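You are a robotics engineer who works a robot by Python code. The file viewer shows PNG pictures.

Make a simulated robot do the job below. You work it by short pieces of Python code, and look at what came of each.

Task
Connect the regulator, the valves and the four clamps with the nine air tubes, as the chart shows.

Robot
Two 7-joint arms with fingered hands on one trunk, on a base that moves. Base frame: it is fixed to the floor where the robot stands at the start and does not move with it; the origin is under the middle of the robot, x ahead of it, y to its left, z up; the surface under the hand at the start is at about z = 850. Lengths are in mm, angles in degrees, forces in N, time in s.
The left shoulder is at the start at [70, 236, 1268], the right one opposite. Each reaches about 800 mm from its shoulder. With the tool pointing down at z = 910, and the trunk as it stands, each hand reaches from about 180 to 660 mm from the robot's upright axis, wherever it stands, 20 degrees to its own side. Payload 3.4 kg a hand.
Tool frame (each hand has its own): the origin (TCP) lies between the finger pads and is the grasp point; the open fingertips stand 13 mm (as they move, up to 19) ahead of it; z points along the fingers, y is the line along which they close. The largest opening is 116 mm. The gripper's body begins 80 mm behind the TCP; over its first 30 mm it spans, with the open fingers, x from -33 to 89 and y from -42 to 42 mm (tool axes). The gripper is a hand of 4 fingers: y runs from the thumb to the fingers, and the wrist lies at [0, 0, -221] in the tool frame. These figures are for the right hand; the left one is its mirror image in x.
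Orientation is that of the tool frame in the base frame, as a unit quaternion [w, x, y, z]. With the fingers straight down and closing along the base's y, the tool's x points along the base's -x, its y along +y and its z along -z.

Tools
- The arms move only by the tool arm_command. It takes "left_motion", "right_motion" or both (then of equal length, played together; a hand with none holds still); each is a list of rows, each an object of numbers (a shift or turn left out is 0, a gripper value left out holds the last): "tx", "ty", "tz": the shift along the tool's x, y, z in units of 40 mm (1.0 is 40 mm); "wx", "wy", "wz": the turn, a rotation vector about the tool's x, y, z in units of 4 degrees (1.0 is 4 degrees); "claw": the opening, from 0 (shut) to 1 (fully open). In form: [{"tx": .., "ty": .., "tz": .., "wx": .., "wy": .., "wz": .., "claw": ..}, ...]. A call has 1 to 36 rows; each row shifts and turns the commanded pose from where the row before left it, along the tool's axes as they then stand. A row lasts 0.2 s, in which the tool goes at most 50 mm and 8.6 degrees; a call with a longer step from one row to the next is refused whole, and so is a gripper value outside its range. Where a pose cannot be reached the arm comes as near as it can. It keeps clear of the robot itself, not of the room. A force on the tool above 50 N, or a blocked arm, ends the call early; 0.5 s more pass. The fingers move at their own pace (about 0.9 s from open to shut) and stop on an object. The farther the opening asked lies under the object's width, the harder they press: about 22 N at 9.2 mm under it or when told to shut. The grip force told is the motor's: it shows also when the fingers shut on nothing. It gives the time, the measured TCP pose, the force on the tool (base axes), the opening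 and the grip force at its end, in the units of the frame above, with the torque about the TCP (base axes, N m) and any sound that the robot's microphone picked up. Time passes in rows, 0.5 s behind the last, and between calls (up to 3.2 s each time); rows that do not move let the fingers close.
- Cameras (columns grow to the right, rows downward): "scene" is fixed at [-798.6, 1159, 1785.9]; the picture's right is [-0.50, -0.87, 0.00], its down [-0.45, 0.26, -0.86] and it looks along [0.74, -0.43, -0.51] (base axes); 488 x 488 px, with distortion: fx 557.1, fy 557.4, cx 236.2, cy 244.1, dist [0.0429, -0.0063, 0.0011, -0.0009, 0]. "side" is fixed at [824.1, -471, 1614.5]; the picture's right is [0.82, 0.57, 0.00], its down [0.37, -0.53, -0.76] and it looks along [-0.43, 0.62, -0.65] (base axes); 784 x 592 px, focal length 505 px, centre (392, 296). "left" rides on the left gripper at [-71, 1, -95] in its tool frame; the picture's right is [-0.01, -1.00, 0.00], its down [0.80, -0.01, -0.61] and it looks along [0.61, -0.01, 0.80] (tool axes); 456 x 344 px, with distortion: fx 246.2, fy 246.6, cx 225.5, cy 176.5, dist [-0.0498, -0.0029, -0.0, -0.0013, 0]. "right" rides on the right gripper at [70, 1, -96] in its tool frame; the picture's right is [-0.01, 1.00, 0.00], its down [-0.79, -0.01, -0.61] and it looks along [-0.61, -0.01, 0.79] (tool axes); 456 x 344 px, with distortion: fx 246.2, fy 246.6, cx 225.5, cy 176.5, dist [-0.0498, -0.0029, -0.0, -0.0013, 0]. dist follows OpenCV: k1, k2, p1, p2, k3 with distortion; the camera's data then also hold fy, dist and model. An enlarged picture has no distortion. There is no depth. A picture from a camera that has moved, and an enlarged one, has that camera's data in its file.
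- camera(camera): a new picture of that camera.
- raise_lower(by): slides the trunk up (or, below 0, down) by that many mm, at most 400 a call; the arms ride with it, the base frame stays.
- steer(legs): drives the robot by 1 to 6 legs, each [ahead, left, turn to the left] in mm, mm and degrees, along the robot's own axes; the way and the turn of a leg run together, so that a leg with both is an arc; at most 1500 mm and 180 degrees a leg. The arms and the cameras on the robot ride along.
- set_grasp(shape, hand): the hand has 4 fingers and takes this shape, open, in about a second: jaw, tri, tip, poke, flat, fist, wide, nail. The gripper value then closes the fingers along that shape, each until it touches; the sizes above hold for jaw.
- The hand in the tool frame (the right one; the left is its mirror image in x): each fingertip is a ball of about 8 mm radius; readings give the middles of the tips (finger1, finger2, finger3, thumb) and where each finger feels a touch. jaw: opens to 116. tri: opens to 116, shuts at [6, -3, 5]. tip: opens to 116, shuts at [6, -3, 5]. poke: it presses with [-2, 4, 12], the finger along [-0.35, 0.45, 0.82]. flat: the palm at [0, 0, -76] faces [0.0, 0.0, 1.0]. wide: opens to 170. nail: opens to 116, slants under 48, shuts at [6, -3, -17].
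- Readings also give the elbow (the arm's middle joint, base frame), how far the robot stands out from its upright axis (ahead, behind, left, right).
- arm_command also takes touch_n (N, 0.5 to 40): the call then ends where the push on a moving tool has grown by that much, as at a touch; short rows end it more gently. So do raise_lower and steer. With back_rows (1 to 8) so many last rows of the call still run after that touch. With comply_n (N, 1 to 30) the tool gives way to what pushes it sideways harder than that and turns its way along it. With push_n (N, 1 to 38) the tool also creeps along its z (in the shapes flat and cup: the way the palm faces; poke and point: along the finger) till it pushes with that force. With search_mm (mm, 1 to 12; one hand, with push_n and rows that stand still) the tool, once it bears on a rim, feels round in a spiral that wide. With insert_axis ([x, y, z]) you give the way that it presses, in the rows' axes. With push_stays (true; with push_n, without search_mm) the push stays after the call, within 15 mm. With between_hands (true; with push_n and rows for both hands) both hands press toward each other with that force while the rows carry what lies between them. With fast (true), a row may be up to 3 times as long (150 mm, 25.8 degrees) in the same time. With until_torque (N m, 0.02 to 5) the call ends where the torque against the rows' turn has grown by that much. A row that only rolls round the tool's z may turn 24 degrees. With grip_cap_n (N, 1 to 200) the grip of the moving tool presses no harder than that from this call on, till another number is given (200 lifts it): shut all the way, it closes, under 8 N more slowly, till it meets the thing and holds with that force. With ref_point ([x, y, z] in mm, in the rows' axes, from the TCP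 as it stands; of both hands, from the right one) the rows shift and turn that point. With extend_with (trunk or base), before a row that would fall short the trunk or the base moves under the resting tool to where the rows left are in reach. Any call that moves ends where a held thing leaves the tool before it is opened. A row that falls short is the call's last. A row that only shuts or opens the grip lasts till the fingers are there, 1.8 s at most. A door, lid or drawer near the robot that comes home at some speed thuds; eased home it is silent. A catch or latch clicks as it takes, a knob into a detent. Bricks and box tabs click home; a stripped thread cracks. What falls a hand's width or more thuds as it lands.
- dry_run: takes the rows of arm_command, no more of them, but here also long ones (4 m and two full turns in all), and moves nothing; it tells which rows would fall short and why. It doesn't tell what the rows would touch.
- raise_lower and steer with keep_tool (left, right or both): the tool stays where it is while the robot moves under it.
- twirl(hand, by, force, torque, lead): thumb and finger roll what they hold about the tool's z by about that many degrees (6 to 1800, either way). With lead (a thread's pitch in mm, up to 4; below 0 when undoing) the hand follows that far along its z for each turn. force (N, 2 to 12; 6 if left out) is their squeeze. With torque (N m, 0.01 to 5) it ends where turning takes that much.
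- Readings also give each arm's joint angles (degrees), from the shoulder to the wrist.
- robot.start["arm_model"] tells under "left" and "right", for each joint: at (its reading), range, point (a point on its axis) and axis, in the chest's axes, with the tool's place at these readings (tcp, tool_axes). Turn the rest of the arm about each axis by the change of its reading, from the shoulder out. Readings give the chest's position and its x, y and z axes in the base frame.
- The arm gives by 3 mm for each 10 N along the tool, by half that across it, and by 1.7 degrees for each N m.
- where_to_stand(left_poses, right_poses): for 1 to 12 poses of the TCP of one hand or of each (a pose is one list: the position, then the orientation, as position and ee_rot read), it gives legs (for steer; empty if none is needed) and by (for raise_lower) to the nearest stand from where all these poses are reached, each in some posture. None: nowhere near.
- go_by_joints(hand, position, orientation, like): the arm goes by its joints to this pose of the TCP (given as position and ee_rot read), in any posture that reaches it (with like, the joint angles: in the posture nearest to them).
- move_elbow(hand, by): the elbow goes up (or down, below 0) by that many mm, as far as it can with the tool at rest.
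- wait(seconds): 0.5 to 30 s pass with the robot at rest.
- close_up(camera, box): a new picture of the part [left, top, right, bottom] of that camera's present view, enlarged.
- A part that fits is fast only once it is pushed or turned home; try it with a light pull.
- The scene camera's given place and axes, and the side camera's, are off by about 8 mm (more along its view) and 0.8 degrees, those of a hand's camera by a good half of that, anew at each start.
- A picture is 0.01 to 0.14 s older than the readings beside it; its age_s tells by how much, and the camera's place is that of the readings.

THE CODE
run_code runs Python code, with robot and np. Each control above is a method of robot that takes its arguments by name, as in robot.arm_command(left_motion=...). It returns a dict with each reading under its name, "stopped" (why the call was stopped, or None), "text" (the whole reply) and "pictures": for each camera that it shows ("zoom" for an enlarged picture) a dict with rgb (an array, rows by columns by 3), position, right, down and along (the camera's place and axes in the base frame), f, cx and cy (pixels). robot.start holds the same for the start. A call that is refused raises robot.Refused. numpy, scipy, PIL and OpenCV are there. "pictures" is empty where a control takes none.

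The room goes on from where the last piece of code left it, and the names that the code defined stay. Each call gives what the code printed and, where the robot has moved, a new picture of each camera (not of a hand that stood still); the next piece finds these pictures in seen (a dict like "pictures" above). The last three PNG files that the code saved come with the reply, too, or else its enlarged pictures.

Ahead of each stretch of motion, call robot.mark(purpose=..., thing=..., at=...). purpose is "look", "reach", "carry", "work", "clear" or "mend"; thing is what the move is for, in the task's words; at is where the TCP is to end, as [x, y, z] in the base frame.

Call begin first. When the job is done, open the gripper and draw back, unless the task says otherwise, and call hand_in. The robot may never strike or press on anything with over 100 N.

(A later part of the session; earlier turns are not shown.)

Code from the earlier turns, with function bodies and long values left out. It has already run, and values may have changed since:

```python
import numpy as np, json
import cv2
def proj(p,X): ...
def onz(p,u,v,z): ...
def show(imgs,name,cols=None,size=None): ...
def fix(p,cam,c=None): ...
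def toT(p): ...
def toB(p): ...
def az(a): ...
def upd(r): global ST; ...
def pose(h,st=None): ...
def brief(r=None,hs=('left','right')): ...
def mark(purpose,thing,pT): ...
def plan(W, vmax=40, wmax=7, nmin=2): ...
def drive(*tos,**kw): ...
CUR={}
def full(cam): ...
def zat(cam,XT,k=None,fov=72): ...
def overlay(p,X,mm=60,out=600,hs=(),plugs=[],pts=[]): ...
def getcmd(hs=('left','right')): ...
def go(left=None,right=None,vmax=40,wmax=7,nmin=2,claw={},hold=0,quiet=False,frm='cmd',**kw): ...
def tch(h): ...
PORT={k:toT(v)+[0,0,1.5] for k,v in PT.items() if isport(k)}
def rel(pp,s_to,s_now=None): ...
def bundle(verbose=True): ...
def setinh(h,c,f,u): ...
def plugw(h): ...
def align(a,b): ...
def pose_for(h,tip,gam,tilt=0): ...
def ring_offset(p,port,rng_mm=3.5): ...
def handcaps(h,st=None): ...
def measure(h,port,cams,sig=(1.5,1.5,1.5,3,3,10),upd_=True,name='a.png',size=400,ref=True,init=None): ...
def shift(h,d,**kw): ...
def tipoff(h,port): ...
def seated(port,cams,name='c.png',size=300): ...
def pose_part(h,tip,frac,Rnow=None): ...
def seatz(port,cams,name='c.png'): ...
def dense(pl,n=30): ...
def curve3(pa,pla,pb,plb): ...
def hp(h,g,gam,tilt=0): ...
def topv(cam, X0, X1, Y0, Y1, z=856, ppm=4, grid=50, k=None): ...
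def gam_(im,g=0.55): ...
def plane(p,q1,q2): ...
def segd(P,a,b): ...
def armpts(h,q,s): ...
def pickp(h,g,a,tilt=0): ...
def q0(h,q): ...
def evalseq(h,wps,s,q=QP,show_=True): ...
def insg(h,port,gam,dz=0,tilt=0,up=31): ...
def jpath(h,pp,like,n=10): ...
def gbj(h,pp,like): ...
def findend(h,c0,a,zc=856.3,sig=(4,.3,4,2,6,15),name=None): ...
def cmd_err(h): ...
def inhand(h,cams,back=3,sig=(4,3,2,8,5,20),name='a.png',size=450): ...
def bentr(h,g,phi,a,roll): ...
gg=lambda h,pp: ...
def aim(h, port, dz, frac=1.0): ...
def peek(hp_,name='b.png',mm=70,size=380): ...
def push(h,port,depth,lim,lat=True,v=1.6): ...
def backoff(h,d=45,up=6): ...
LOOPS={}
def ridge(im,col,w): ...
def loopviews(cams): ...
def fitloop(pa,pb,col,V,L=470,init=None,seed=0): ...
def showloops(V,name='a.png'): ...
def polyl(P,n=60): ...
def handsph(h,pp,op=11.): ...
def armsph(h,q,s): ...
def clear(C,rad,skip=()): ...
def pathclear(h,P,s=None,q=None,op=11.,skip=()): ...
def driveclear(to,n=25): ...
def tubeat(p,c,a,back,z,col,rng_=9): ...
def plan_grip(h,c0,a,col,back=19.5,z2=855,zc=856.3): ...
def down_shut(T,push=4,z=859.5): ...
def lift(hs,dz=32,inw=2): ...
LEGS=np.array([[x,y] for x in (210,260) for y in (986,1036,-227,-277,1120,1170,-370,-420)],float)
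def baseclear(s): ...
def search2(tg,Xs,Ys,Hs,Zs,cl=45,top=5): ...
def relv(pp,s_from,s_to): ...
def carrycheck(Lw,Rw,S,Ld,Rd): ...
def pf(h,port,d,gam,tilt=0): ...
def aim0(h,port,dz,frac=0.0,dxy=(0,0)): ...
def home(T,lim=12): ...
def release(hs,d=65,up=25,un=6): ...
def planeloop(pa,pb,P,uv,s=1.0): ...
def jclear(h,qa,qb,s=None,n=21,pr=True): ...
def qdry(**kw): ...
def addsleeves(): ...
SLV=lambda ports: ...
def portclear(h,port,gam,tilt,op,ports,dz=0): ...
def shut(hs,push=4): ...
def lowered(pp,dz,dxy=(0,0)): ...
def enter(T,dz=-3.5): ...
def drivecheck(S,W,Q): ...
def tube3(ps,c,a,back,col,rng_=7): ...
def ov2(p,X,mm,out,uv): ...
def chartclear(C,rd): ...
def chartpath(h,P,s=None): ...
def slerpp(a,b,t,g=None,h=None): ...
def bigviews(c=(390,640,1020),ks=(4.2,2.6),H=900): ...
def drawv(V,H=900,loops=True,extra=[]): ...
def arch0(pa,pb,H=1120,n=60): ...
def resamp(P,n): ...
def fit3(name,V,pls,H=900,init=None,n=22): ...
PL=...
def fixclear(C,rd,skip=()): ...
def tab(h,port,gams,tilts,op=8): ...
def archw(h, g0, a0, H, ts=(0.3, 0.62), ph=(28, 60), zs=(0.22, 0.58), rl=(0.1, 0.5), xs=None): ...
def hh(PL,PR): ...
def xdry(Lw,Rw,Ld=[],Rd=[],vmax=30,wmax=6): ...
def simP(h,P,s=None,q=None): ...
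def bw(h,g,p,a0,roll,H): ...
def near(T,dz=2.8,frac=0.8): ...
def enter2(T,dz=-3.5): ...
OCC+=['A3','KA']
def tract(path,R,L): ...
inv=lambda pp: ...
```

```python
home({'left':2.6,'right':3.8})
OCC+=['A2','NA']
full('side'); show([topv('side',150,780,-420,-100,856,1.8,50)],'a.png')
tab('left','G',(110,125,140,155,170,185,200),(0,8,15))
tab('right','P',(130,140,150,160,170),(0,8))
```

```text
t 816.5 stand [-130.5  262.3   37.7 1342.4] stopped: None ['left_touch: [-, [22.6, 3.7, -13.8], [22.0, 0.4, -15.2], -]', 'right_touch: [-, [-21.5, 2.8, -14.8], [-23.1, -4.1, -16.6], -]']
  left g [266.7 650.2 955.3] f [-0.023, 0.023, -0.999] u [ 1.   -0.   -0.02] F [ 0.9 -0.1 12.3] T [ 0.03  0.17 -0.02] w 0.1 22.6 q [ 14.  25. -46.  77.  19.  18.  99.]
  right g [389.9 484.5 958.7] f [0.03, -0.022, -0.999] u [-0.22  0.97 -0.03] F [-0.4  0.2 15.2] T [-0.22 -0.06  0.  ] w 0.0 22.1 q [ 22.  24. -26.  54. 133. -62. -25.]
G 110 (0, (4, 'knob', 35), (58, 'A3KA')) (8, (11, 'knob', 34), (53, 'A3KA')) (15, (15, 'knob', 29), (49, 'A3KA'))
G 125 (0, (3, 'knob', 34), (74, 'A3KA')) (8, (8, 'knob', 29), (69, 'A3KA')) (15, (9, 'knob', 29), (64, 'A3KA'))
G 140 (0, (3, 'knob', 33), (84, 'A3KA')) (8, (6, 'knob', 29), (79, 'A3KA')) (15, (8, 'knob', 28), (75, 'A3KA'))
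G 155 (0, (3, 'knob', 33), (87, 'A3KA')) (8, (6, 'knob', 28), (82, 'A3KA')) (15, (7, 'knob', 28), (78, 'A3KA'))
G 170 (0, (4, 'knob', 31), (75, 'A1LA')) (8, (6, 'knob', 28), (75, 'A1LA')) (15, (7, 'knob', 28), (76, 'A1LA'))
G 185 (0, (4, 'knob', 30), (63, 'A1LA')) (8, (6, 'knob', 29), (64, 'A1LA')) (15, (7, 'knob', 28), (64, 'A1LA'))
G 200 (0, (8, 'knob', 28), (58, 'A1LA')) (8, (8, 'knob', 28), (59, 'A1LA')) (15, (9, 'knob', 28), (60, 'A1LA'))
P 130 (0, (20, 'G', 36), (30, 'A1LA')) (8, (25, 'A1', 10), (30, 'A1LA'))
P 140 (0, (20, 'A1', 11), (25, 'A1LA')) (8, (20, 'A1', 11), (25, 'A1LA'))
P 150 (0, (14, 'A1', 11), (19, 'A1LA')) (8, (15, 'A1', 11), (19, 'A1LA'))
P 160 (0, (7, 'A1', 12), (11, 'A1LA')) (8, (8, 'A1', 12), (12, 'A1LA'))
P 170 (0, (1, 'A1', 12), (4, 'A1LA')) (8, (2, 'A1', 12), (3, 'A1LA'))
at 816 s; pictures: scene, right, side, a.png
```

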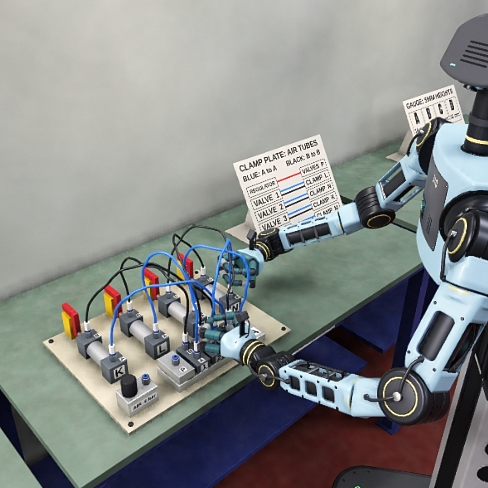

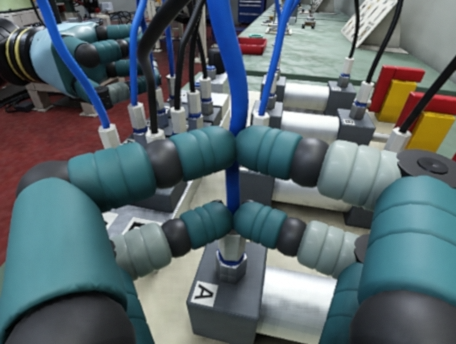

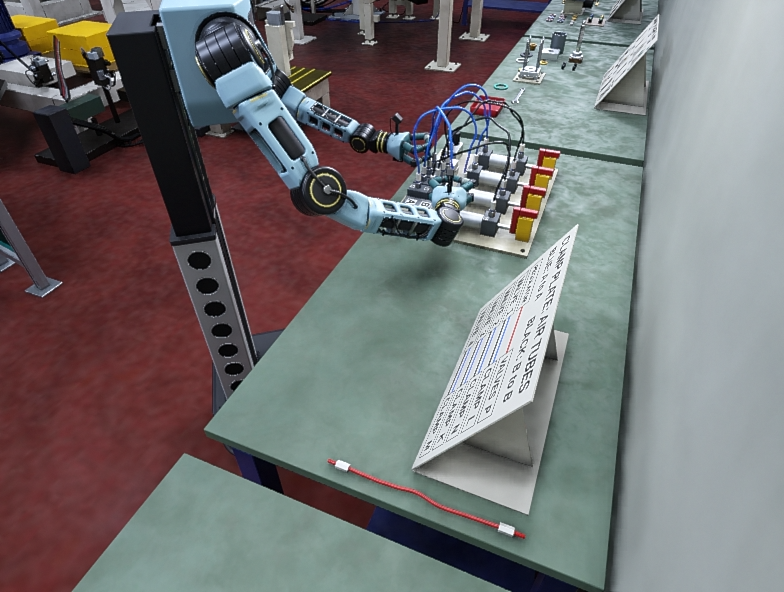

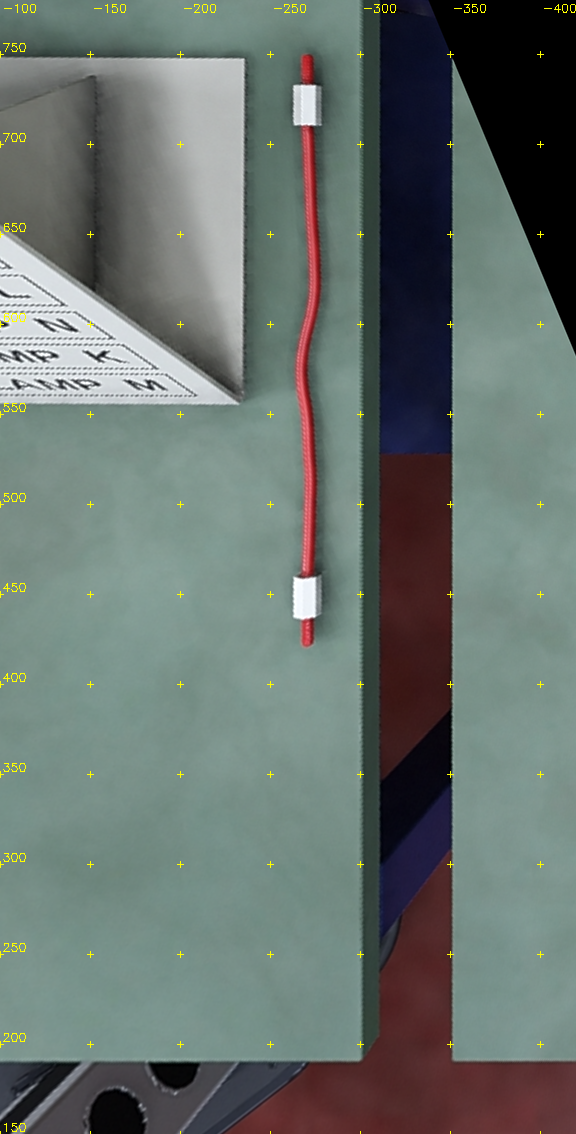

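```python
print(LEGS.tolist())
LEGS=np.vstack([LEGS,[[210,-370],[210,-420],[260,-370],[260,-420],[210,1125],[210,1175]]])
for path in ([(468,-270),(310,-262),(280,-200),(275,-30)],[(468,-270),(330,-250),(270,-130),(290,30)],[(468,-270),(340,-240),(290,-130),(330,40)]): print(tract(path,(721,-270),252))
tg=[('left',pickp('left',(468.5,-270,857),180)),('left',pickp('left',(310,-250,868),170)),('left',pickp('left',(285,-10,868),125)),('right',pickp('right',(420,-200,857),-55))]
out=search2(tg,(-130,-95),(-480,-400,-320,-240),(-15,0,15,30),(1340,),top=8)
```

```text
[[210.0, 986.0], [210.0, 1036.0], [210.0, -227.0], [210.0, -277.0], [210.0, 1120.0], [210.0, 1170.0], [210.0, -370.0], [210.0, -420.0], [260.0, 986.0], [260.0, 1036.0], [260.0, -227.0], [260.0, -277.0], [260.0, 1120.0], [260.0, 1170.0], [260.0, -370.0], [260.0, -420.0]]
(array([ 449., -212.]), -46)
(array([ 432., -178.]), -56)
(array([ 457., -177.]), -60)
-60 (-95, -320, 0, 1340) base 65 [([63, 5, -101, 42, 83, -61, 131], [216, -91, 1214]), ([35, 19, -65, 81, 40, -84, 134], [137, -23, 1130]), ([33, 58, -68, 98, 57, -67, 75], [73, 133, 1208]), ([56, -23, -90, 22, 63, -58, 16], [171, -425, 1205])]
-89 (-130, -320, 0, 1340) base 100 [([65, 1, -101, 35, 91, -63, 126], [185, -107, 1222]), ([48, 17, -78, 71, 53, -76, 134], [142, -31, 1165]), ([38, 53, -70, 89, 60, -68, 72], [60, 118, 1203]), ([57, -23, -90, 19, 65, -55, 13], [140, -425, 1210])]
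-118 (-130, -480, 30, 1340) base 84 [([64, -23, -104, 13, 90, -52, 98], [63, -251, 1230]), ([57, -21, -77, 11, 59, -65, 86], [55, -248, 1214]), ([62, -2, -77, 6, 73, -64, 14], [41, -155, 1218]), ([61, -23, -100, 2, 95, -66, 13], [162, -433, 1220])]
-125 (-95, -240, -15, 1340) base 51 [([60, -3, -85, 16, 75, -63, 126], [249, -132, 1207]), ([60, 28, -100, 87, 63, -66, 162], [268, 13, 1209]), ([19, 68, -61, 111, 52, -63, 95], [145, 191, 1227]), ([55, -15, -101, 38, 69, -67, 12], [135, -448, 1190])]
-139 (-95, -480, 30, 1340) base 54 [([68, -17, -107, 25, 97, -68, 105], [101, -221, 1240]), ([52, -3, -79, 47, 53, -73, 102], [54, -170, 1177]), ([57, 15, -75, 36, 66, -68, 27], [26, -91, 1199]), ([70, 7, -108, 58, 90, -62, 51], [306, -529, 1238])]
-157 (-130, -240, 0, 1340) base 100 [([72, 5, -106, 58, 94, -64, 142], [197, -7, 1250]), ([37, -3, -55, 57, 28, -84, 127], [114, -46, 1133]), ([42, 44, -75, 91, 56, -71, 82], [88, 166, 1188]), ([59, -20, -99, 14, 84, -63, 3], [147, -356, 1211])]
-182 (-130, -240, 15, 1340) base 75 [([69, -23, -103, 2, 116, -71, 87], [124, -67, 1249]), ([54, -23, -90, 29, 60, -67, 123], [97, -75, 1199]), ([51, 22, -82, 72, 57, -73, 73], [55, 131, 1177]), ([56, 4, -80, 38, 63, -68, 16], [217, -384, 1190])]
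-193 (-130, -240, -15, 1340) base 85 [([62, 22, -96, 59, 77, -62, 147], [240, -20, 1215]), ([66, 25, -107, 79, 71, -61, 157], [245, -5, 1229]), ([24, 65, -63, 104, 56, -64, 90], [124, 180, 1220]), ([75, -11, -131, 55, 112, -54, 19], [134, -482, 1252])]
at 816 s; pictures: none, as the robot has not moved
```

```python
LOOPS['A2NA']=polyl([PORT['A2']+[0,0,23],[268,648,1010],[272,630,1075],[295,580,1130],[335,525,1125],[372,492,1075],[386,485,1010],PORT['NA']+[0,0,23]])
PK=(-100,-335,0)
preL=pickp('left',(468.5,-270,888),180)
TL=pickp('left',(300,-170,975),150); TR=pickp('right',(190,-560,1000),-80)
TLr,TRr=rel(TL,PK),rel(TR,PK); print(gg('left',TLr),gg('right',TRr))
CL=getcmd(['left'])['left']; CR=getcmd(['right'])['right']; print(cmd_err('left'),cmd_err('right'))
CL=(CL[0]+[0,0,6],CL[1]); CR=(CR[0]+[0,0,7],CR[1])
L1=(CL[0]+az(180)*35+[0,0,6],CL[1]); R1=(CR[0]+az(283)*38+[0,0,4],CR[1])
Lw=[L1,slerpp(CL,TLr,.2,(180,648,975),'left'),TLr]; Rw=[R1,slerpp(CR,TRr,.15,(395,385,975),'right'),TRr]
PP=plan({'left':[CL]+Lw,'right':[CR]+Rw},32,7); Q={}
for h in PP:
    a=[clear(*handsph(h,p,8))[0] for p in PP[h]]; b=[fixclear(*handsph(h,p,8))[0] for p in PP[h]]; print(a,b); Q[h]=pathclear(h,PP[h]); print(simP(h,PP[h])[::3,4:].round().astype(int).tolist())
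print(xdry(Lw,Rw,[rel(preL,PK)],[TRr],vmax=32,wmax=7))
drivecheck(PK,{'left':Lw[-1],'right':Rw[-1]},Q)
```

```text
[ 85.17 637.41 975.  ] [ 236.56  261.53 1000.  ]
[ 1.31  0.57 -5.72] [ 0.28 -0.08 -8.19]
[3, 8, 25, 43, 58, 69, 78, 87, 96, 104, 111, 118, 121, 114, 105, 96, 86, 78, 74] [2, 8, 26, 49, 69, 84, 97, 105, 113, 119, 125, 130, 134, 137, 138, 138, 136, 134, 131]
left hand (2, 'A3KA', [271.0, 611.0, 996.0], 2, 0) arm (148, 'A2NA', [278.0, 614.0, 1102.0], 13, 18) q [  30.   34.  -47.  106.   45. -100.  109.]
[[20, 18, 99], [24, 7, 96], [27, -23, 96], [30, -49, 100], [35, -74, 103], [40, -93, 106], [45, -100, 109]]
[3, 8, 28, 50, 57, 66, 75, 83, 88, 94, 100, 107, 115, 125, 135, 147, 158, 167, 171] [2, 8, 27, 52, 74, 92, 107, 119, 130, 141, 151, 158, 164, 170, 177, 185, 195, 202, 206]
right hand (6, 'A2NA', [387.0, 485.0, 998.0], 18, 0) arm (145, 'B4MB', [413.0, 453.0, 1067.0], 13, 0) q [ 14.  60. -45. 138.  51. -95.  52.]
[[129, -63, -24], [122, -67, -17], [110, -65, -5], [98, -64, 8], [84, -64, 24], [63, -79, 42], [51, -95, 52]]
(18, 'left hand would fall short: row 19 (row 19: the arm is stretched; short by 18.0 mm and 2.0 degrees; the last pose is in reach with the trunk moved by ')
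 drive left (12, 'A4MA', [269.0, 550.0, 1065.0], 46, 0.13) [[104.0, 640.0], [176.0, 516.0], [235.0, 385.0], [278.0, 248.0], [307.0, 107.0], [319.0, -36.0], [316.0, -180.0]]
 drive right (169, 'B4MB', [357.0, 481.0, 1035.0], 32, 0.0) [[223.0, 274.0], [254.0, 139.0], [271.0, 2.0], [272.0, -136.0], [259.0, -274.0], [230.0, -410.0], [187.0, -541.0]]
 base 9
at 816 s; pictures: scene, side
```

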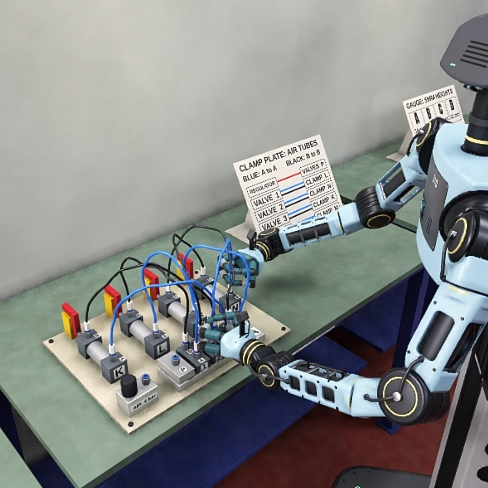

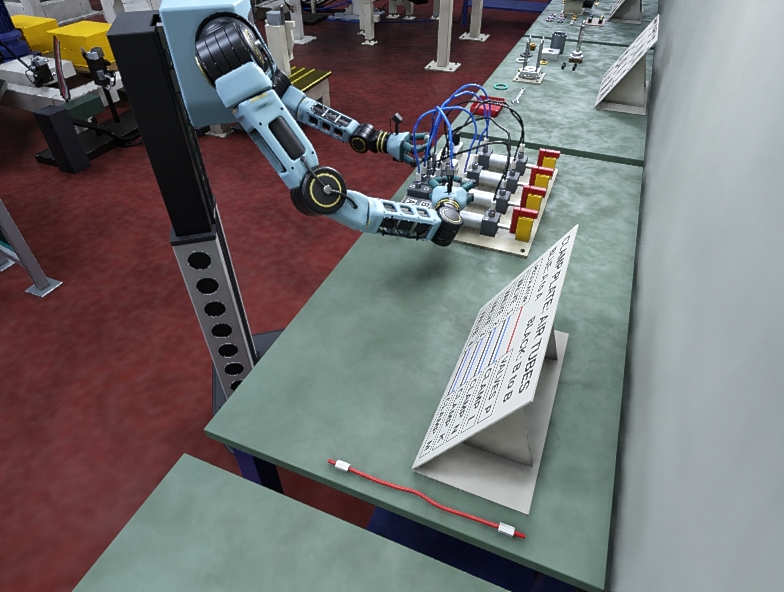

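```python
print('L'); out=search2([('left',pickp('left',(468.5,-270,888),180)),('left',pickp('left',(468.5,-270,857),180))],(-100,-85),(-520,-460,-400),(-8,0,8),(1340,1270),top=4)
for path in ([(468,-270),(240,-170)],[(468,-270),(300,-180),(230,-150)],[(468,-270),(260,-240)],[(468,-270),(330,-170),(230,-160)]): print(tract(path,(721,-270),252))
print('R'); tg=[('right',pickp('right',(468.5,-270,888),180)),('right',pickp('right',(235,-165,868),168)),('left',pickp('left',(455,-228,888),-15))]
out=search2(tg,(-30,0,30),(0,50,100),(-35,-25,-15),(1340,1290),top=8)
```

```text
L
41 (-100, -400, -8, 1270) base 54 [([69, 29, -88, 61, 78, -74, 131], [249, -103, 1182]), ([65, 26, -87, 55, 76, -71, 128], [246, -116, 1166])]
40 (-85, -460, 0, 1270) base 55 [([69, 25, -87, 56, 77, -75, 122], [226, -138, 1179]), ([66, 21, -87, 50, 76, -72, 120], [225, -153, 1165])]
38 (-100, -520, 0, 1270) base 70 [([66, 27, -78, 49, 73, -77, 112], [205, -188, 1172]), ([63, 23, -77, 41, 72, -73, 108], [206, -206, 1159])]
38 (-85, -520, 0, 1270) base 55 [([65, 31, -79, 57, 73, -77, 115], [210, -169, 1171]), ([62, 28, -78, 50, 72, -73, 113], [211, -183, 1158])]
(array([ 484., -234.]), -15)
(array([ 471., -223.]), -17)
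(array([ 511., -260.]), -5)
(array([ 475., -219.]), -13)
R
13 (30, 50, -25, 1290) base 47 [([63, 13, -81, 54, 67, -77, 107], [199, -329, 1171]), ([16, 34, -58, 119, 31, -97, 141], [7, -347, 1062]), ([63, -10, -86, 45, 65, -77, -23], [371, 64, 1172])]
9 (0, 50, -25, 1290) base 70 [([66, 3, -81, 35, 70, -75, 98], [196, -286, 1182]), ([16, 27, -54, 114, 29, -99, 135], [-7, -325, 1050]), ([64, -14, -84, 34, 66, -76, -31], [332, 50, 1180])]
6 (30, 50, -35, 1290) base 64 [([66, -17, -78, 15, 65, -73, 88], [202, -232, 1194]), ([9, 16, -50, 111, 17, -104, 122], [-33, -262, 1027]), ([62, 8, -85, 65, 64, -79, -12], [425, 74, 1163])]
4 (30, 50, -25, 1340) base 47 [([60, 7, -83, 42, 67, -70, 102], [206, -301, 1206]), ([22, 36, -70, 111, 33, -85, 144], [21, -360, 1123]), ([57, -19, -83, 26, 60, -70, -31], [334, 40, 1209])]
-2 (0, 0, -25, 1340) base 46 [([62, -14, -78, 11, 66, -67, 93], [209, -256, 1223]), ([3, 12, -48, 103, 10, -96, 127], [-25, -292, 1069]), ([57, -2, -85, 48, 61, -73, -27], [353, 52, 1196])]
-5 (-30, 0, -15, 1290) base 53 [([66, 13, -84, 48, 72, -75, 111], [206, -347, 1182]), ([10, 24, -49, 114, 24, -102, 141], [12, -352, 1039]), ([66, -23, -90, 21, 72, -72, -43], [273, 23, 1192])]
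-6 (0, 50, -25, 1340) base 70 [([63, -13, -78, 5, 69, -65, 84], [211, -215, 1229]), ([16, 28, -59, 105, 28, -90, 135], [-7, -325, 1100]), ([60, -23, -86, 14, 67, -66, -39], [294, 25, 1222])]
-10 (30, 100, -35, 1290) base 64 [([69, -18, -77, 2, 69, -70, 77], [207, -176, 1205]), ([21, 29, -57, 111, 33, -97, 127], [-29, -283, 1060]), ([64, -6, -84, 42, 66, -77, -20], [384, 66, 1175])]
at 816 s; pictures: none, as the robot has not moved
```

```python
PK=(-105,-450,0); VIA=(-145,60,0)
TL=pickp('left',(255,-270,1040),135); TR=pickp('right',(190,-680,1070),-80)
TLr,TRr=rel(TL,PK),rel(TR,PK); print(gg('left',TLr),gg('right',TRr))
Lw=[L1,slerpp(CL,TLr,.2,(180,648,985),'left'),TLr]; Rw=[R1,slerpp(CR,TRr,.15,(395,385,980),'right'),TRr]
PP=plan({'left':[CL]+Lw,'right':[CR]+Rw},32,7); Q={}
for h in PP:
    a=[clear(*handsph(h,p,8))[0] for p in PP[h]]; print(a); Q[h]=pathclear(h,PP[h]); print(simP(h,PP[h])[::3,4:].round().astype(int).tolist())
print(xdry(Lw,Rw,vmax=32,wmax=7))
drivecheck(VIA,{'left':Lw[-1],'right':Rw[-1]},Q)
print(min(baseclear((VIA[0]+(PK[0]-VIA[0])*t,VIA[1]+(PK[1]-VIA[1])*t,0)) for t in np.linspace(0,1,30)))
```

```text
[  44.35  624.82 1040.  ] [ 243.57  260.63 1070.  ]
[3, 8, 25, 43, 57, 69, 81, 92, 103, 113, 123, 133, 142, 145, 141, 136, 131, 127, 125]
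left hand (2, 'A3KA', [271.0, 611.0, 996.0], 2, 0) arm (161, 'A2NA', [269.0, 650.0, 988.0], 13, 0) q [  40.   47.  -55.  123.   60. -102.  107.]
[[20, 18, 99], [24, 8, 96], [29, -22, 97], [37, -47, 99], [46, -72, 100], [53, -93, 103], [60, -102, 107]]
[3, 8, 28, 49, 55, 62, 70, 77, 84, 91, 98, 107, 116, 126, 138, 150, 162, 171, 175]
right hand (6, 'A2NA', [387.0, 485.0, 998.0], 18, 0) arm (145, 'B4MB', [413.0, 453.0, 1067.0], 13, 0) q [  26.   64.  -42.  144.   66. -101.   56.]
[[129, -63, -24], [122, -67, -17], [111, -65, -3], [100, -65, 11], [89, -67, 27], [74, -84, 45], [66, -101, 56]]
(18, 'right hand would fall short: row 18 (row 18: joint 4 at its end (1 is at the shoulder); short by 8.0 mm and 2.0 degrees; the last pose is in reach wit')
 drive left (56, 'A4MA', [269.0, 550.0, 1065.0], 14, 0.43) [[63.0, 622.0], [108.0, 565.0], [147.0, 504.0], [179.0, 438.0], [203.0, 370.0], [220.0, 299.0], [228.0, 227.0]]
 drive right (173, 'B4MB', [373.0, 468.0, 1046.0], 32, 0.0) [[230.0, 273.0], [235.0, 200.0], [233.0, 127.0], [223.0, 54.0], [205.0, -17.0], [180.0, -86.0], [147.0, -151.0]]
 base 164
75
at 816 s; pictures: scene, side
```

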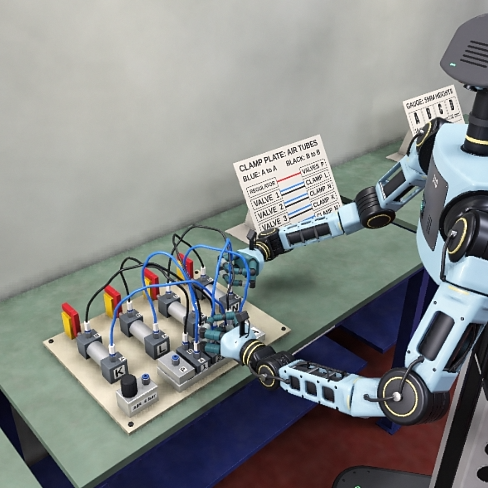

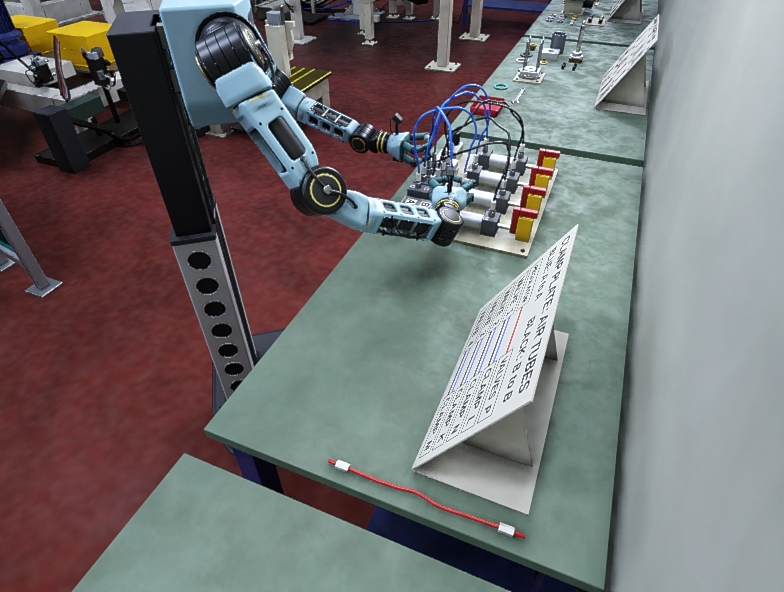

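```python
full('scene')
print([toT(onz(fix(CUR['scene'],'scene'),u,v,850)).round() for u,v in ((432,192),(445,200),(470,207),(450,178),(405,165),(487,215))])
```

```text
[array([ 444., -644.,  850.]), array([ 372., -616.,  850.]), array([ 278., -630.,  850.]), array([ 468., -825.,  850.]), array([ 673., -808.,  850.]), array([ 204., -615.,  850.])]
at 816 s; pictures: none, as the robot has not moved
```

```python
TR=pickp('right',(228,-670,1028),-80); TRr=rel(TR,PK)
Rw=[R1,slerpp(CR,TRr,.15,(395,385,980),'right'),TRr]
x=xdry(Lw,Rw,vmax=32,wmax=7); print(x)
if x[1]=='ok':
    mark('clear','blue tube in valve 2 A and clamp N A',Lw[-1][0])
    go(left=[CL],right=[CR],vmax=4,quiet=True)
    upd(robot.arm_command(left_motion=[{'tx':0.0,'claw':0.13}],right_motion=[{'tx':0.0,'claw':0.2}]))
    r=go(left=Lw,right=Rw,vmax=32,wmax=7)
    full('side'); t=[]
    for port in ('A2','NA','A3','B4'):
        p=zat('side',PORT[port]+[0,0,8],fov=60); t.append(overlay(p,PORT[port]+[0,0,8],45,400))
    show(t,'a.png'); seatz('A2',('side',)); seatz('NA',('side',))
    driveclear(VIA)
```

```text
(18, 'ok')
t 824.7 stand [-130.5  262.3   37.7 1341. ] stopped: None []
  left g [  43.2  623.9 1041. ] f [-0.992, 0.125, -0.002] u [ 0.  0. -1.] F [-0.5 -0.3  1.1] T [0.03 0.01 0.  ] w 15.8 0.1 q [  36.   45.  -50.  124.   57. -105.  106.]
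  right g [ 266.5  292.2 1028.6] f [0.74, -0.672, 0.001] u [ 0.  0. -1.] F [ 0.2  0.3 -0.2] T [ 0.01 -0.    0.02] w 23.2 0.0 q [ 29.  59. -49. 134.  59. -98.  52.]
A2 seated centre [-0.1 -0.3 12.5] [ 0.01  0.04 -1.  ]
NA seated centre [ 0.4 -0.  12.1] [-0.01  0.03 -1.  ]
drive left (58, 'A4MA', [269.0, 550.0, 1065.0], 14, np.float64(0.42))
drive right (127, 'B4MB', [367.0, 472.0, 1043.0], 32, np.float64(0.0))
at 825 s; pictures: scene, right, left, side, a.png
```

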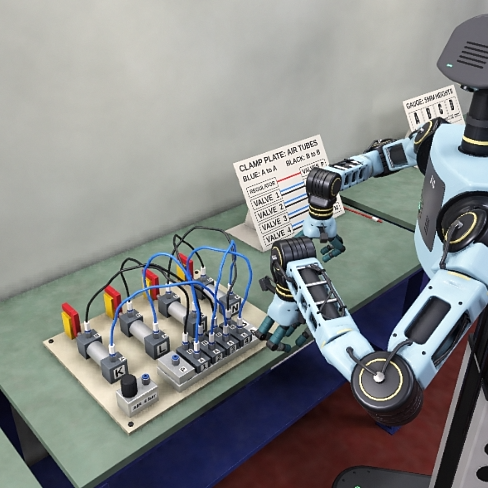

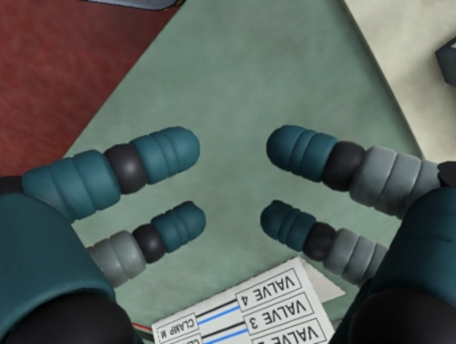

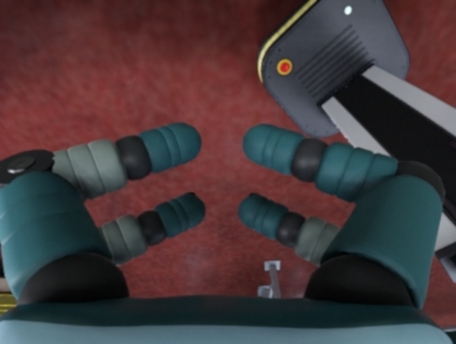

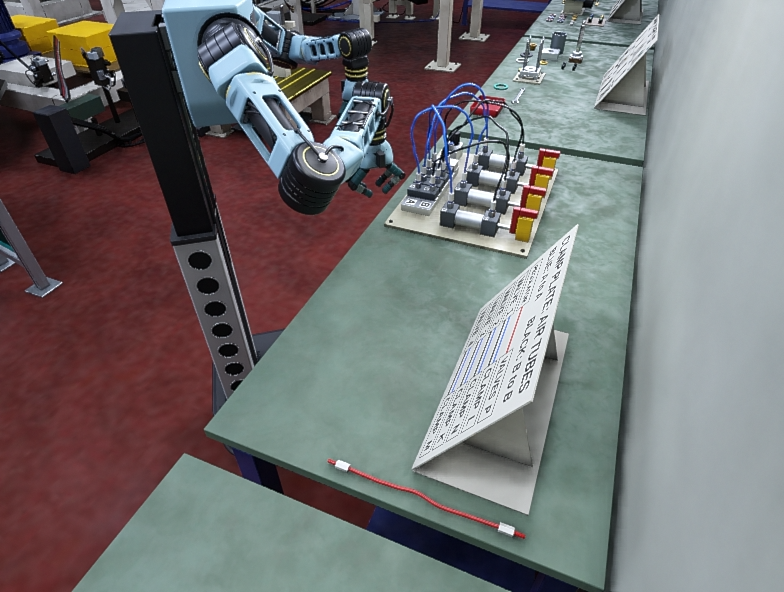

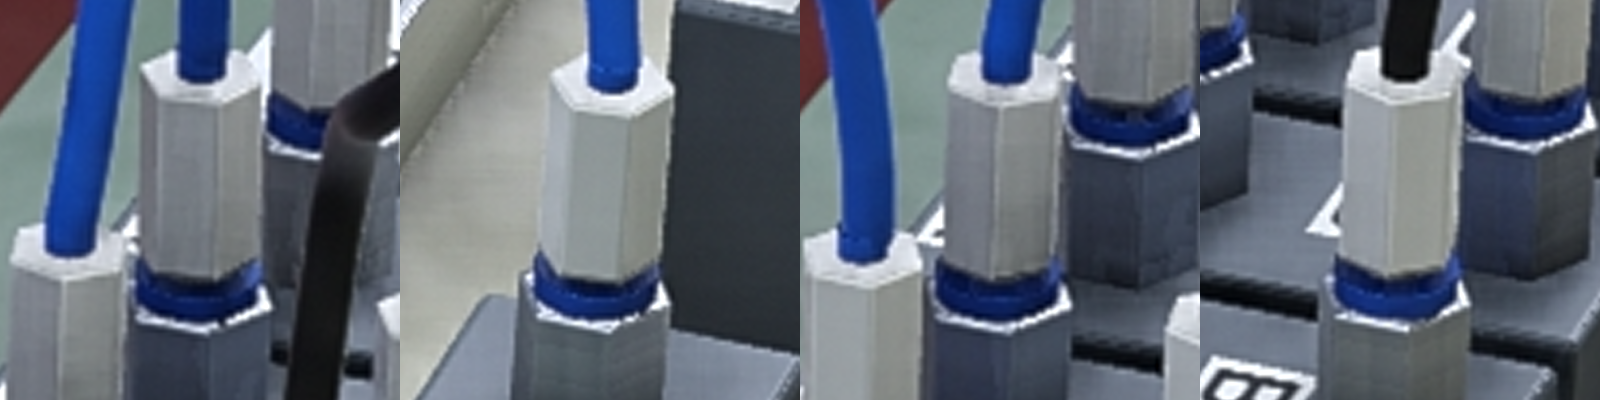

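```python
full('scene');full('side'); t=[]
for cam in ('side','scene'):
    P=fix(CUR[cam],cam); im=P['rgb'].copy()
    for z,col in ((0,(255,255,0)),(250,(0,255,255))):
        B=np.array([[PK[0]+a,PK[1]+b,z] for a,b in ((-260,-260),(260,-260),(260,260),(-260,260),(-260,-260))],float)
        for u,v in proj(P,toB(resamp(B,80))):
            if abs(u)<3000 and abs(v)<3000: cv2.circle(im,(int(u),int(v)),1,col,-1)
    t.append(im)
show(t,'a.png')
```

```text
at 825 s; pictures: a.png
```

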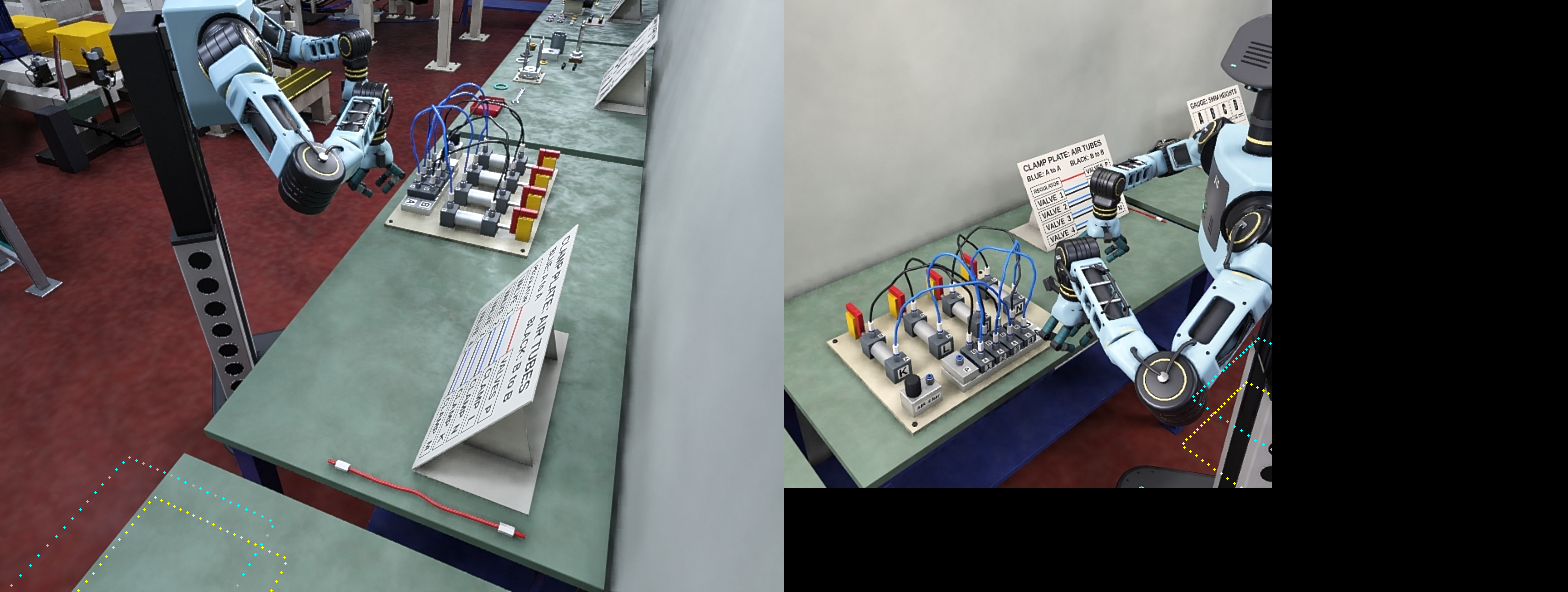

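```python
mark('reach','red tube for the regulator and valves P',preL[0])
drive(VIA,PK)
r=upd(robot.raise_lower(by=-70)); brief(r)
Ln=[pickp('left',(380,-275,935),160),preL]
print(xdry(Ln,None,vmax=30,wmax=7)); P_=plan({'left':[pose('left')]+Ln},30,7)['left']; chartpath('left',P_); print(simP('left',P_)[-1].round())
```

```text
t 829.8 stand [ -98.5 -444.9    0.1 1339.9] stopped: None []
  left g [ 255.9 -267.2 1039.7] f [-0.708, 0.707, -0.002] u [ 0. -0. -1.] F [ 0.1 -0.2  0. ] T [-0.    0.03  0.03] w 15.8 0.2 q [  36.   45.  -50.  124.   57. -105.  106.]
  right g [ 227.6 -668.1 1027.6] f [0.174, -0.985, 0.002] u [ 0. -0. -1.] F [0.  0.  0.5] T [ 0.02 -0.    0.03] w 23.2 0.0 q [ 29.  59. -49. 134.  59. -97.  52.]
t 831.4 stand [ -98.5 -444.9    0.1 1271.7] stopped: None []
  left g [ 254.8 -268.2  970.4] f [-0.708, 0.707, -0.001] u [ 0.  0. -1.] F [-0.4  0.2  0.4] T [ 0.01 -0.01  0.  ] w 15.8 0.0 q [  35.   45.  -50.  124.   57. -105.  106.]
  right g [ 228.9 -667.6  960.5] f [0.174, -0.985, 0.001] u [ 0. -0. -1.] F [ 0.3  0.3 -0.1] T [ 0.03 -0.02  0.  ] w 23.2 0.0 q [ 29.  59. -49. 134.  59. -97.  52.]
(10, 'ok')
left chart hand 56 arm 143
[ 61.  16. -65.  47.  59. -82. 117.]
at 831 s; pictures: scene, right, left, side
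```

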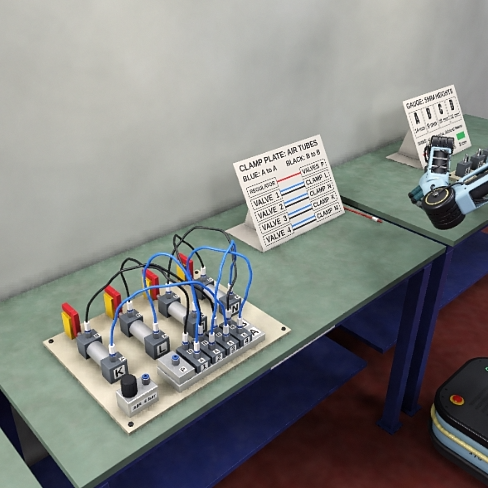

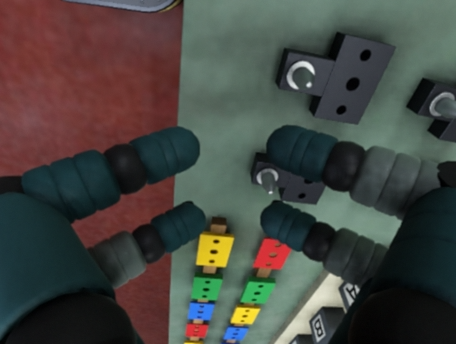

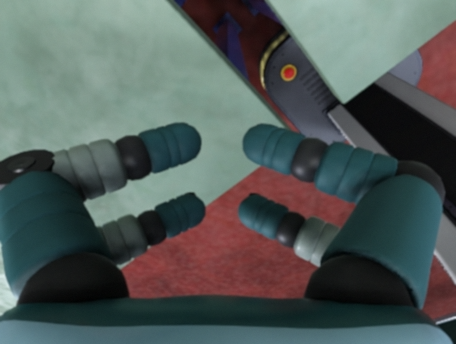

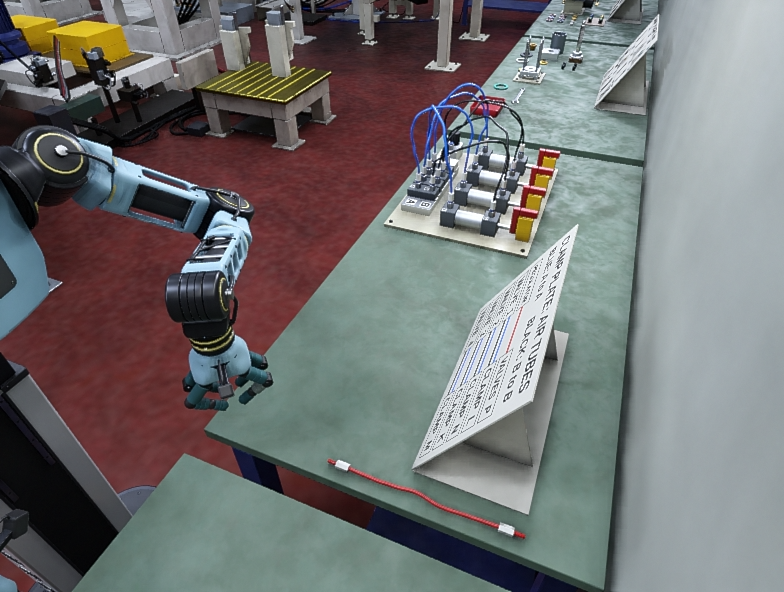

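```python
r=go(left=Ln,vmax=30,wmax=7,claw={'left':0.2})
gL,aL,t1=plan_grip('left',(449,-272),180,'red',z2=853.5)
show([t1],'c.png')
V=bigviews(); drawv(V)
```

```text
t 833.9 stand [ -98.5 -444.9    0.1 1269.7] stopped: None []
  left g [ 468.2 -271.2  887.2] f [-1.0, -0.003, 0.002] u [-0. -0. -1.] F [ 0.9 -0.4  0. ] T [ 0.01  0.02 -0.01] w 23.7 0.0 q [ 56.  13. -51.  47.  47. -86. 113.]
left sleeve [ 448.7 -269.8  856.4] az -180.0 fz 0.02
  grip [ 468.2 -269.8  856.4] [ 506.2 -269.6  853.5] az 180.3 0.86
side scale 1.5202702702702702 (900, 1192, 3)
scene scale 1.8442622950819672 (900, 900, 3)
at 834 s; pictures: scene, left, side, c.png, a.png, b.png
```

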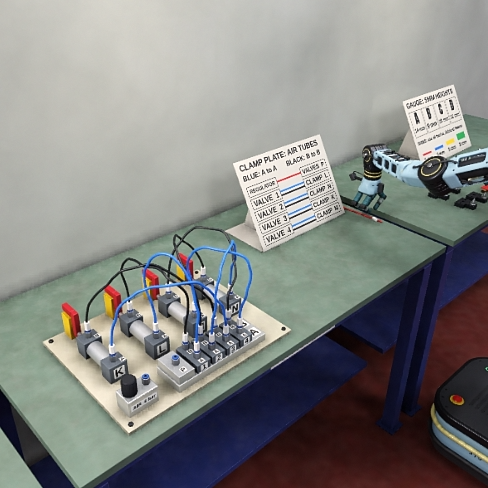

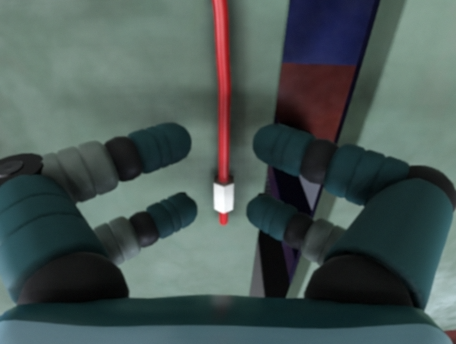

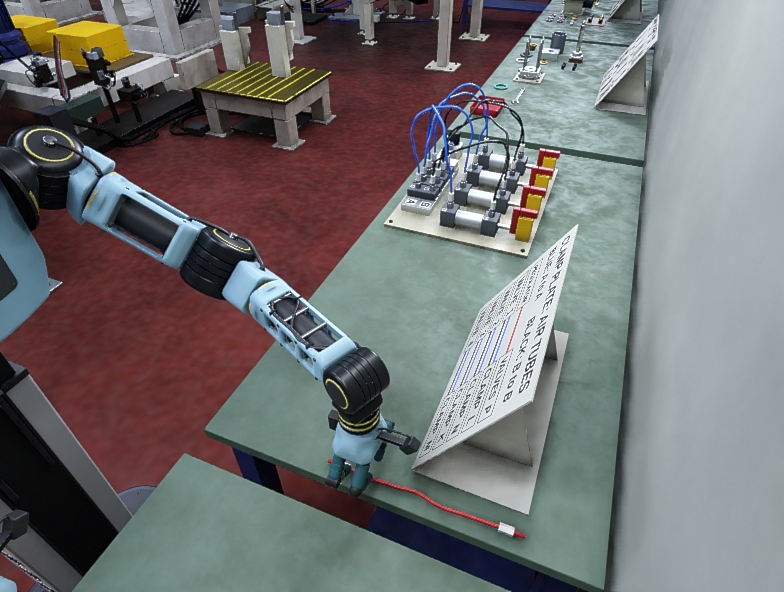

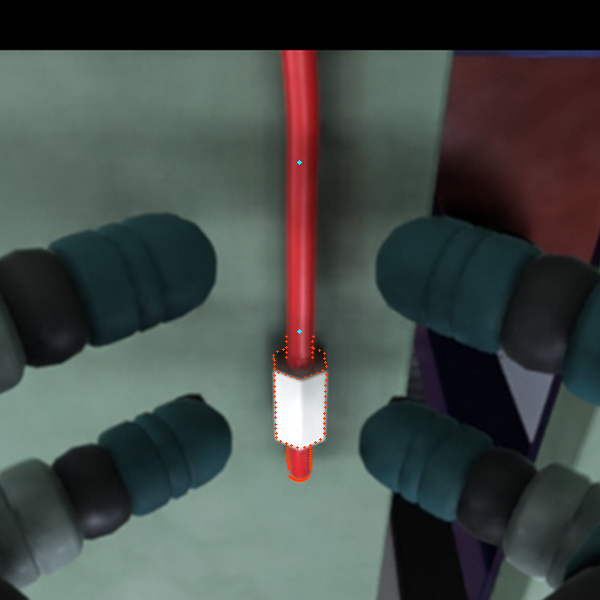

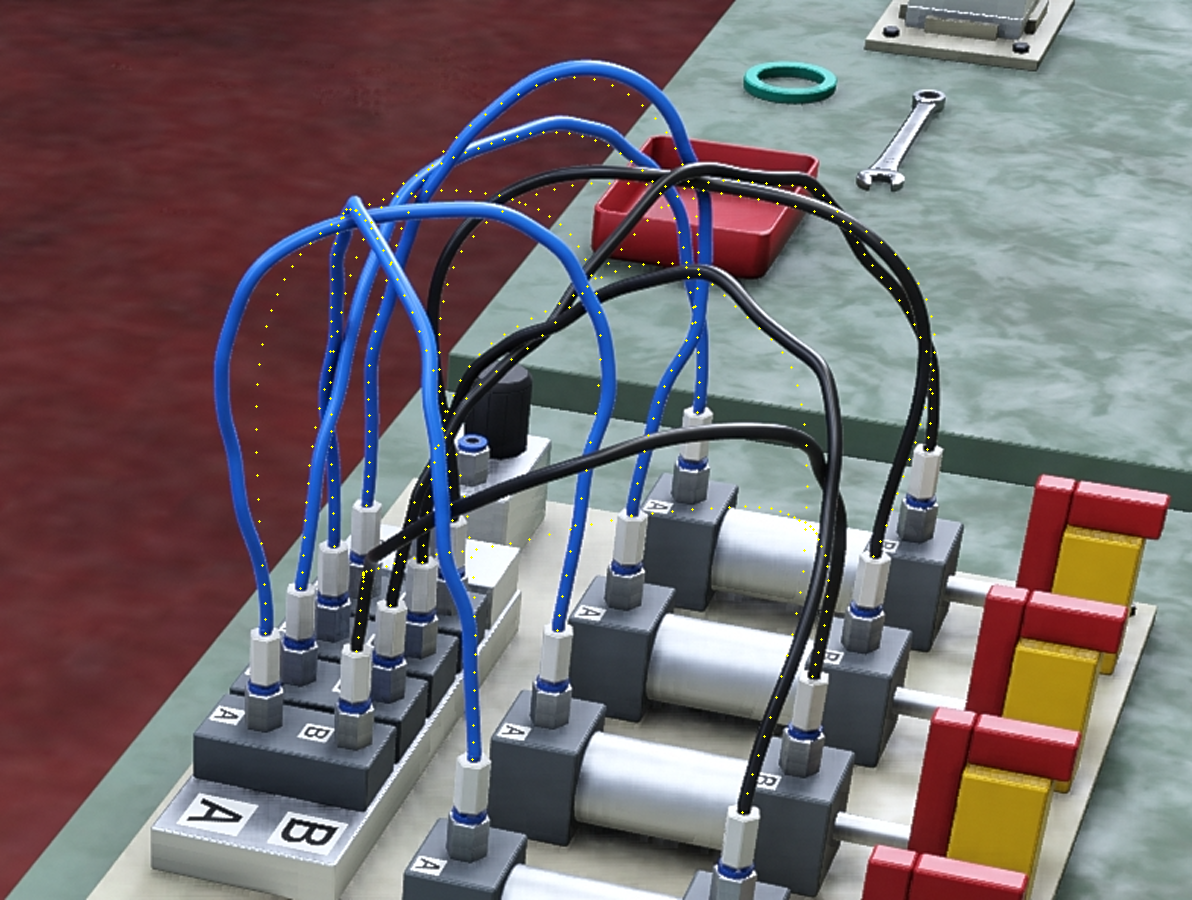

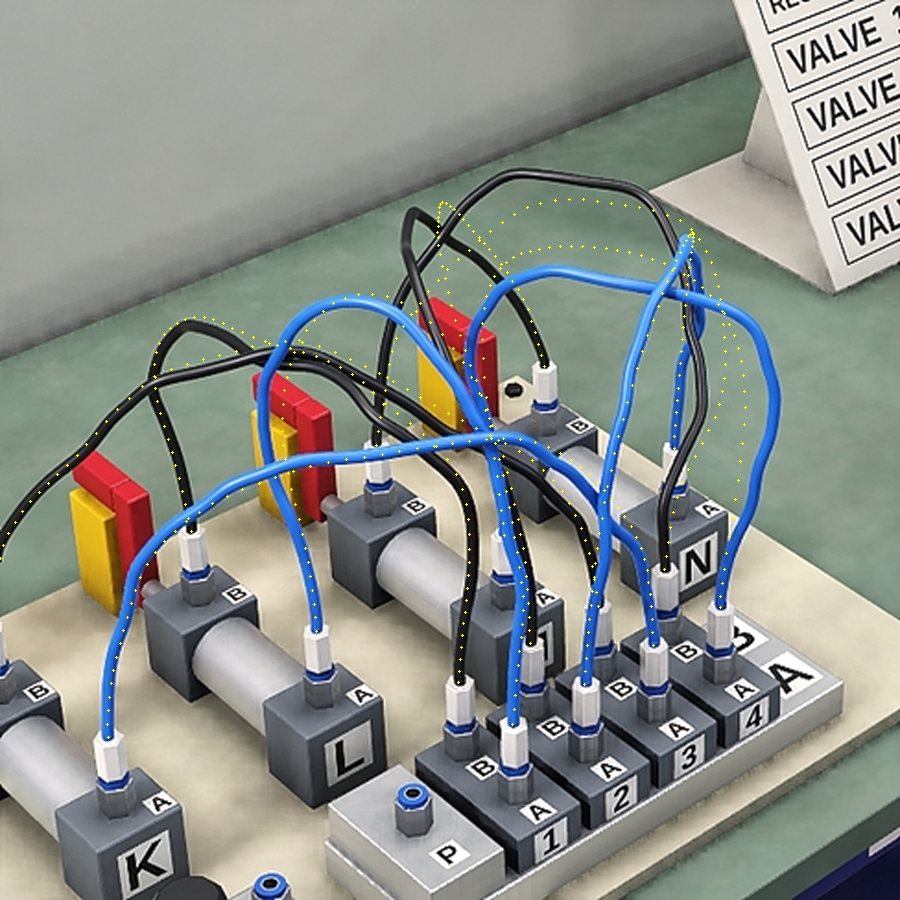

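```python
PL['A4MA']=([(266,630),(262,575),(245,520),(235,450),(222,400),(224,340),(245,285),(290,243),(360,218),(430,209),(500,213),(555,243),(590,295),(608,360),(603,420),(588,480),(575,550),(558,628)],
[(721,606),(730,560),(750,505),(765,450),(776,400),(765,350),(735,315),(690,296),(620,280),(555,270),(505,285),(478,320),(473,380),(490,440),(502,490),(505,533)])
fit3('A4MA',V,PL['A4MA'])
down_shut({'left':(gL,aL)})
mark('carry','red tube, drawn out from beside the chart',pickp('left',(290,-170,870),128)[0])
lift(['left'],dz=14,inw=-3)
full('side')
t=inhand('left',('left','side'),back=20,name='a.png',size=450,sig=(2,3,2,10,6,25))
```

```text
A4MA len 471 cost 53 [[270, 558, 971], [264, 548, 1016], [256, 544, 1063], [263, 548, 1106], [294, 571, 1127], [332, 595, 1130], [368, 611, 1117], [392, 617, 1083], [397, 615, 1040], [394, 608, 996]]
t 837.6 stand [ -98.5 -444.9    0.1 1269.3] stopped: None ['left_touch: [-, [20.1, 3.7, -10.2], [20.1, -2.9, -11.3], -]']
  left g [ 469.3 -270.8  857.4] f [-1.0, -0.001, 0.0] u [-0. -0. -1.] F [ 0.  -0.1  3.6] T [0.   0.01 0.03] w 0.0 21.3 q [ 56.  10. -51.  39.  46. -81. 110.]
t 839.0 stand [ -98.5 -444.9    0.1 1270.1] stopped: None ['left_touch: [-, [23.2, 3.3, -15.1], [23.4, -2.5, -14.6], -]']
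  left g [ 464.7 -269.6  869. ] f [-1.0, -0.003, 0.0] u [-0. -0. -1.] F [0.1 0.8 0.3] T [ 0.03 -0.02 -0.02] w 0.0 9.9 q [ 55.  12. -51.  45.  46. -84. 112.]
left in hand [array([ 37.34,   0.06, -14.15]), array([ 1.  , -0.02,  0.07])]
at 839 s; pictures: scene, left, side, a.png
```

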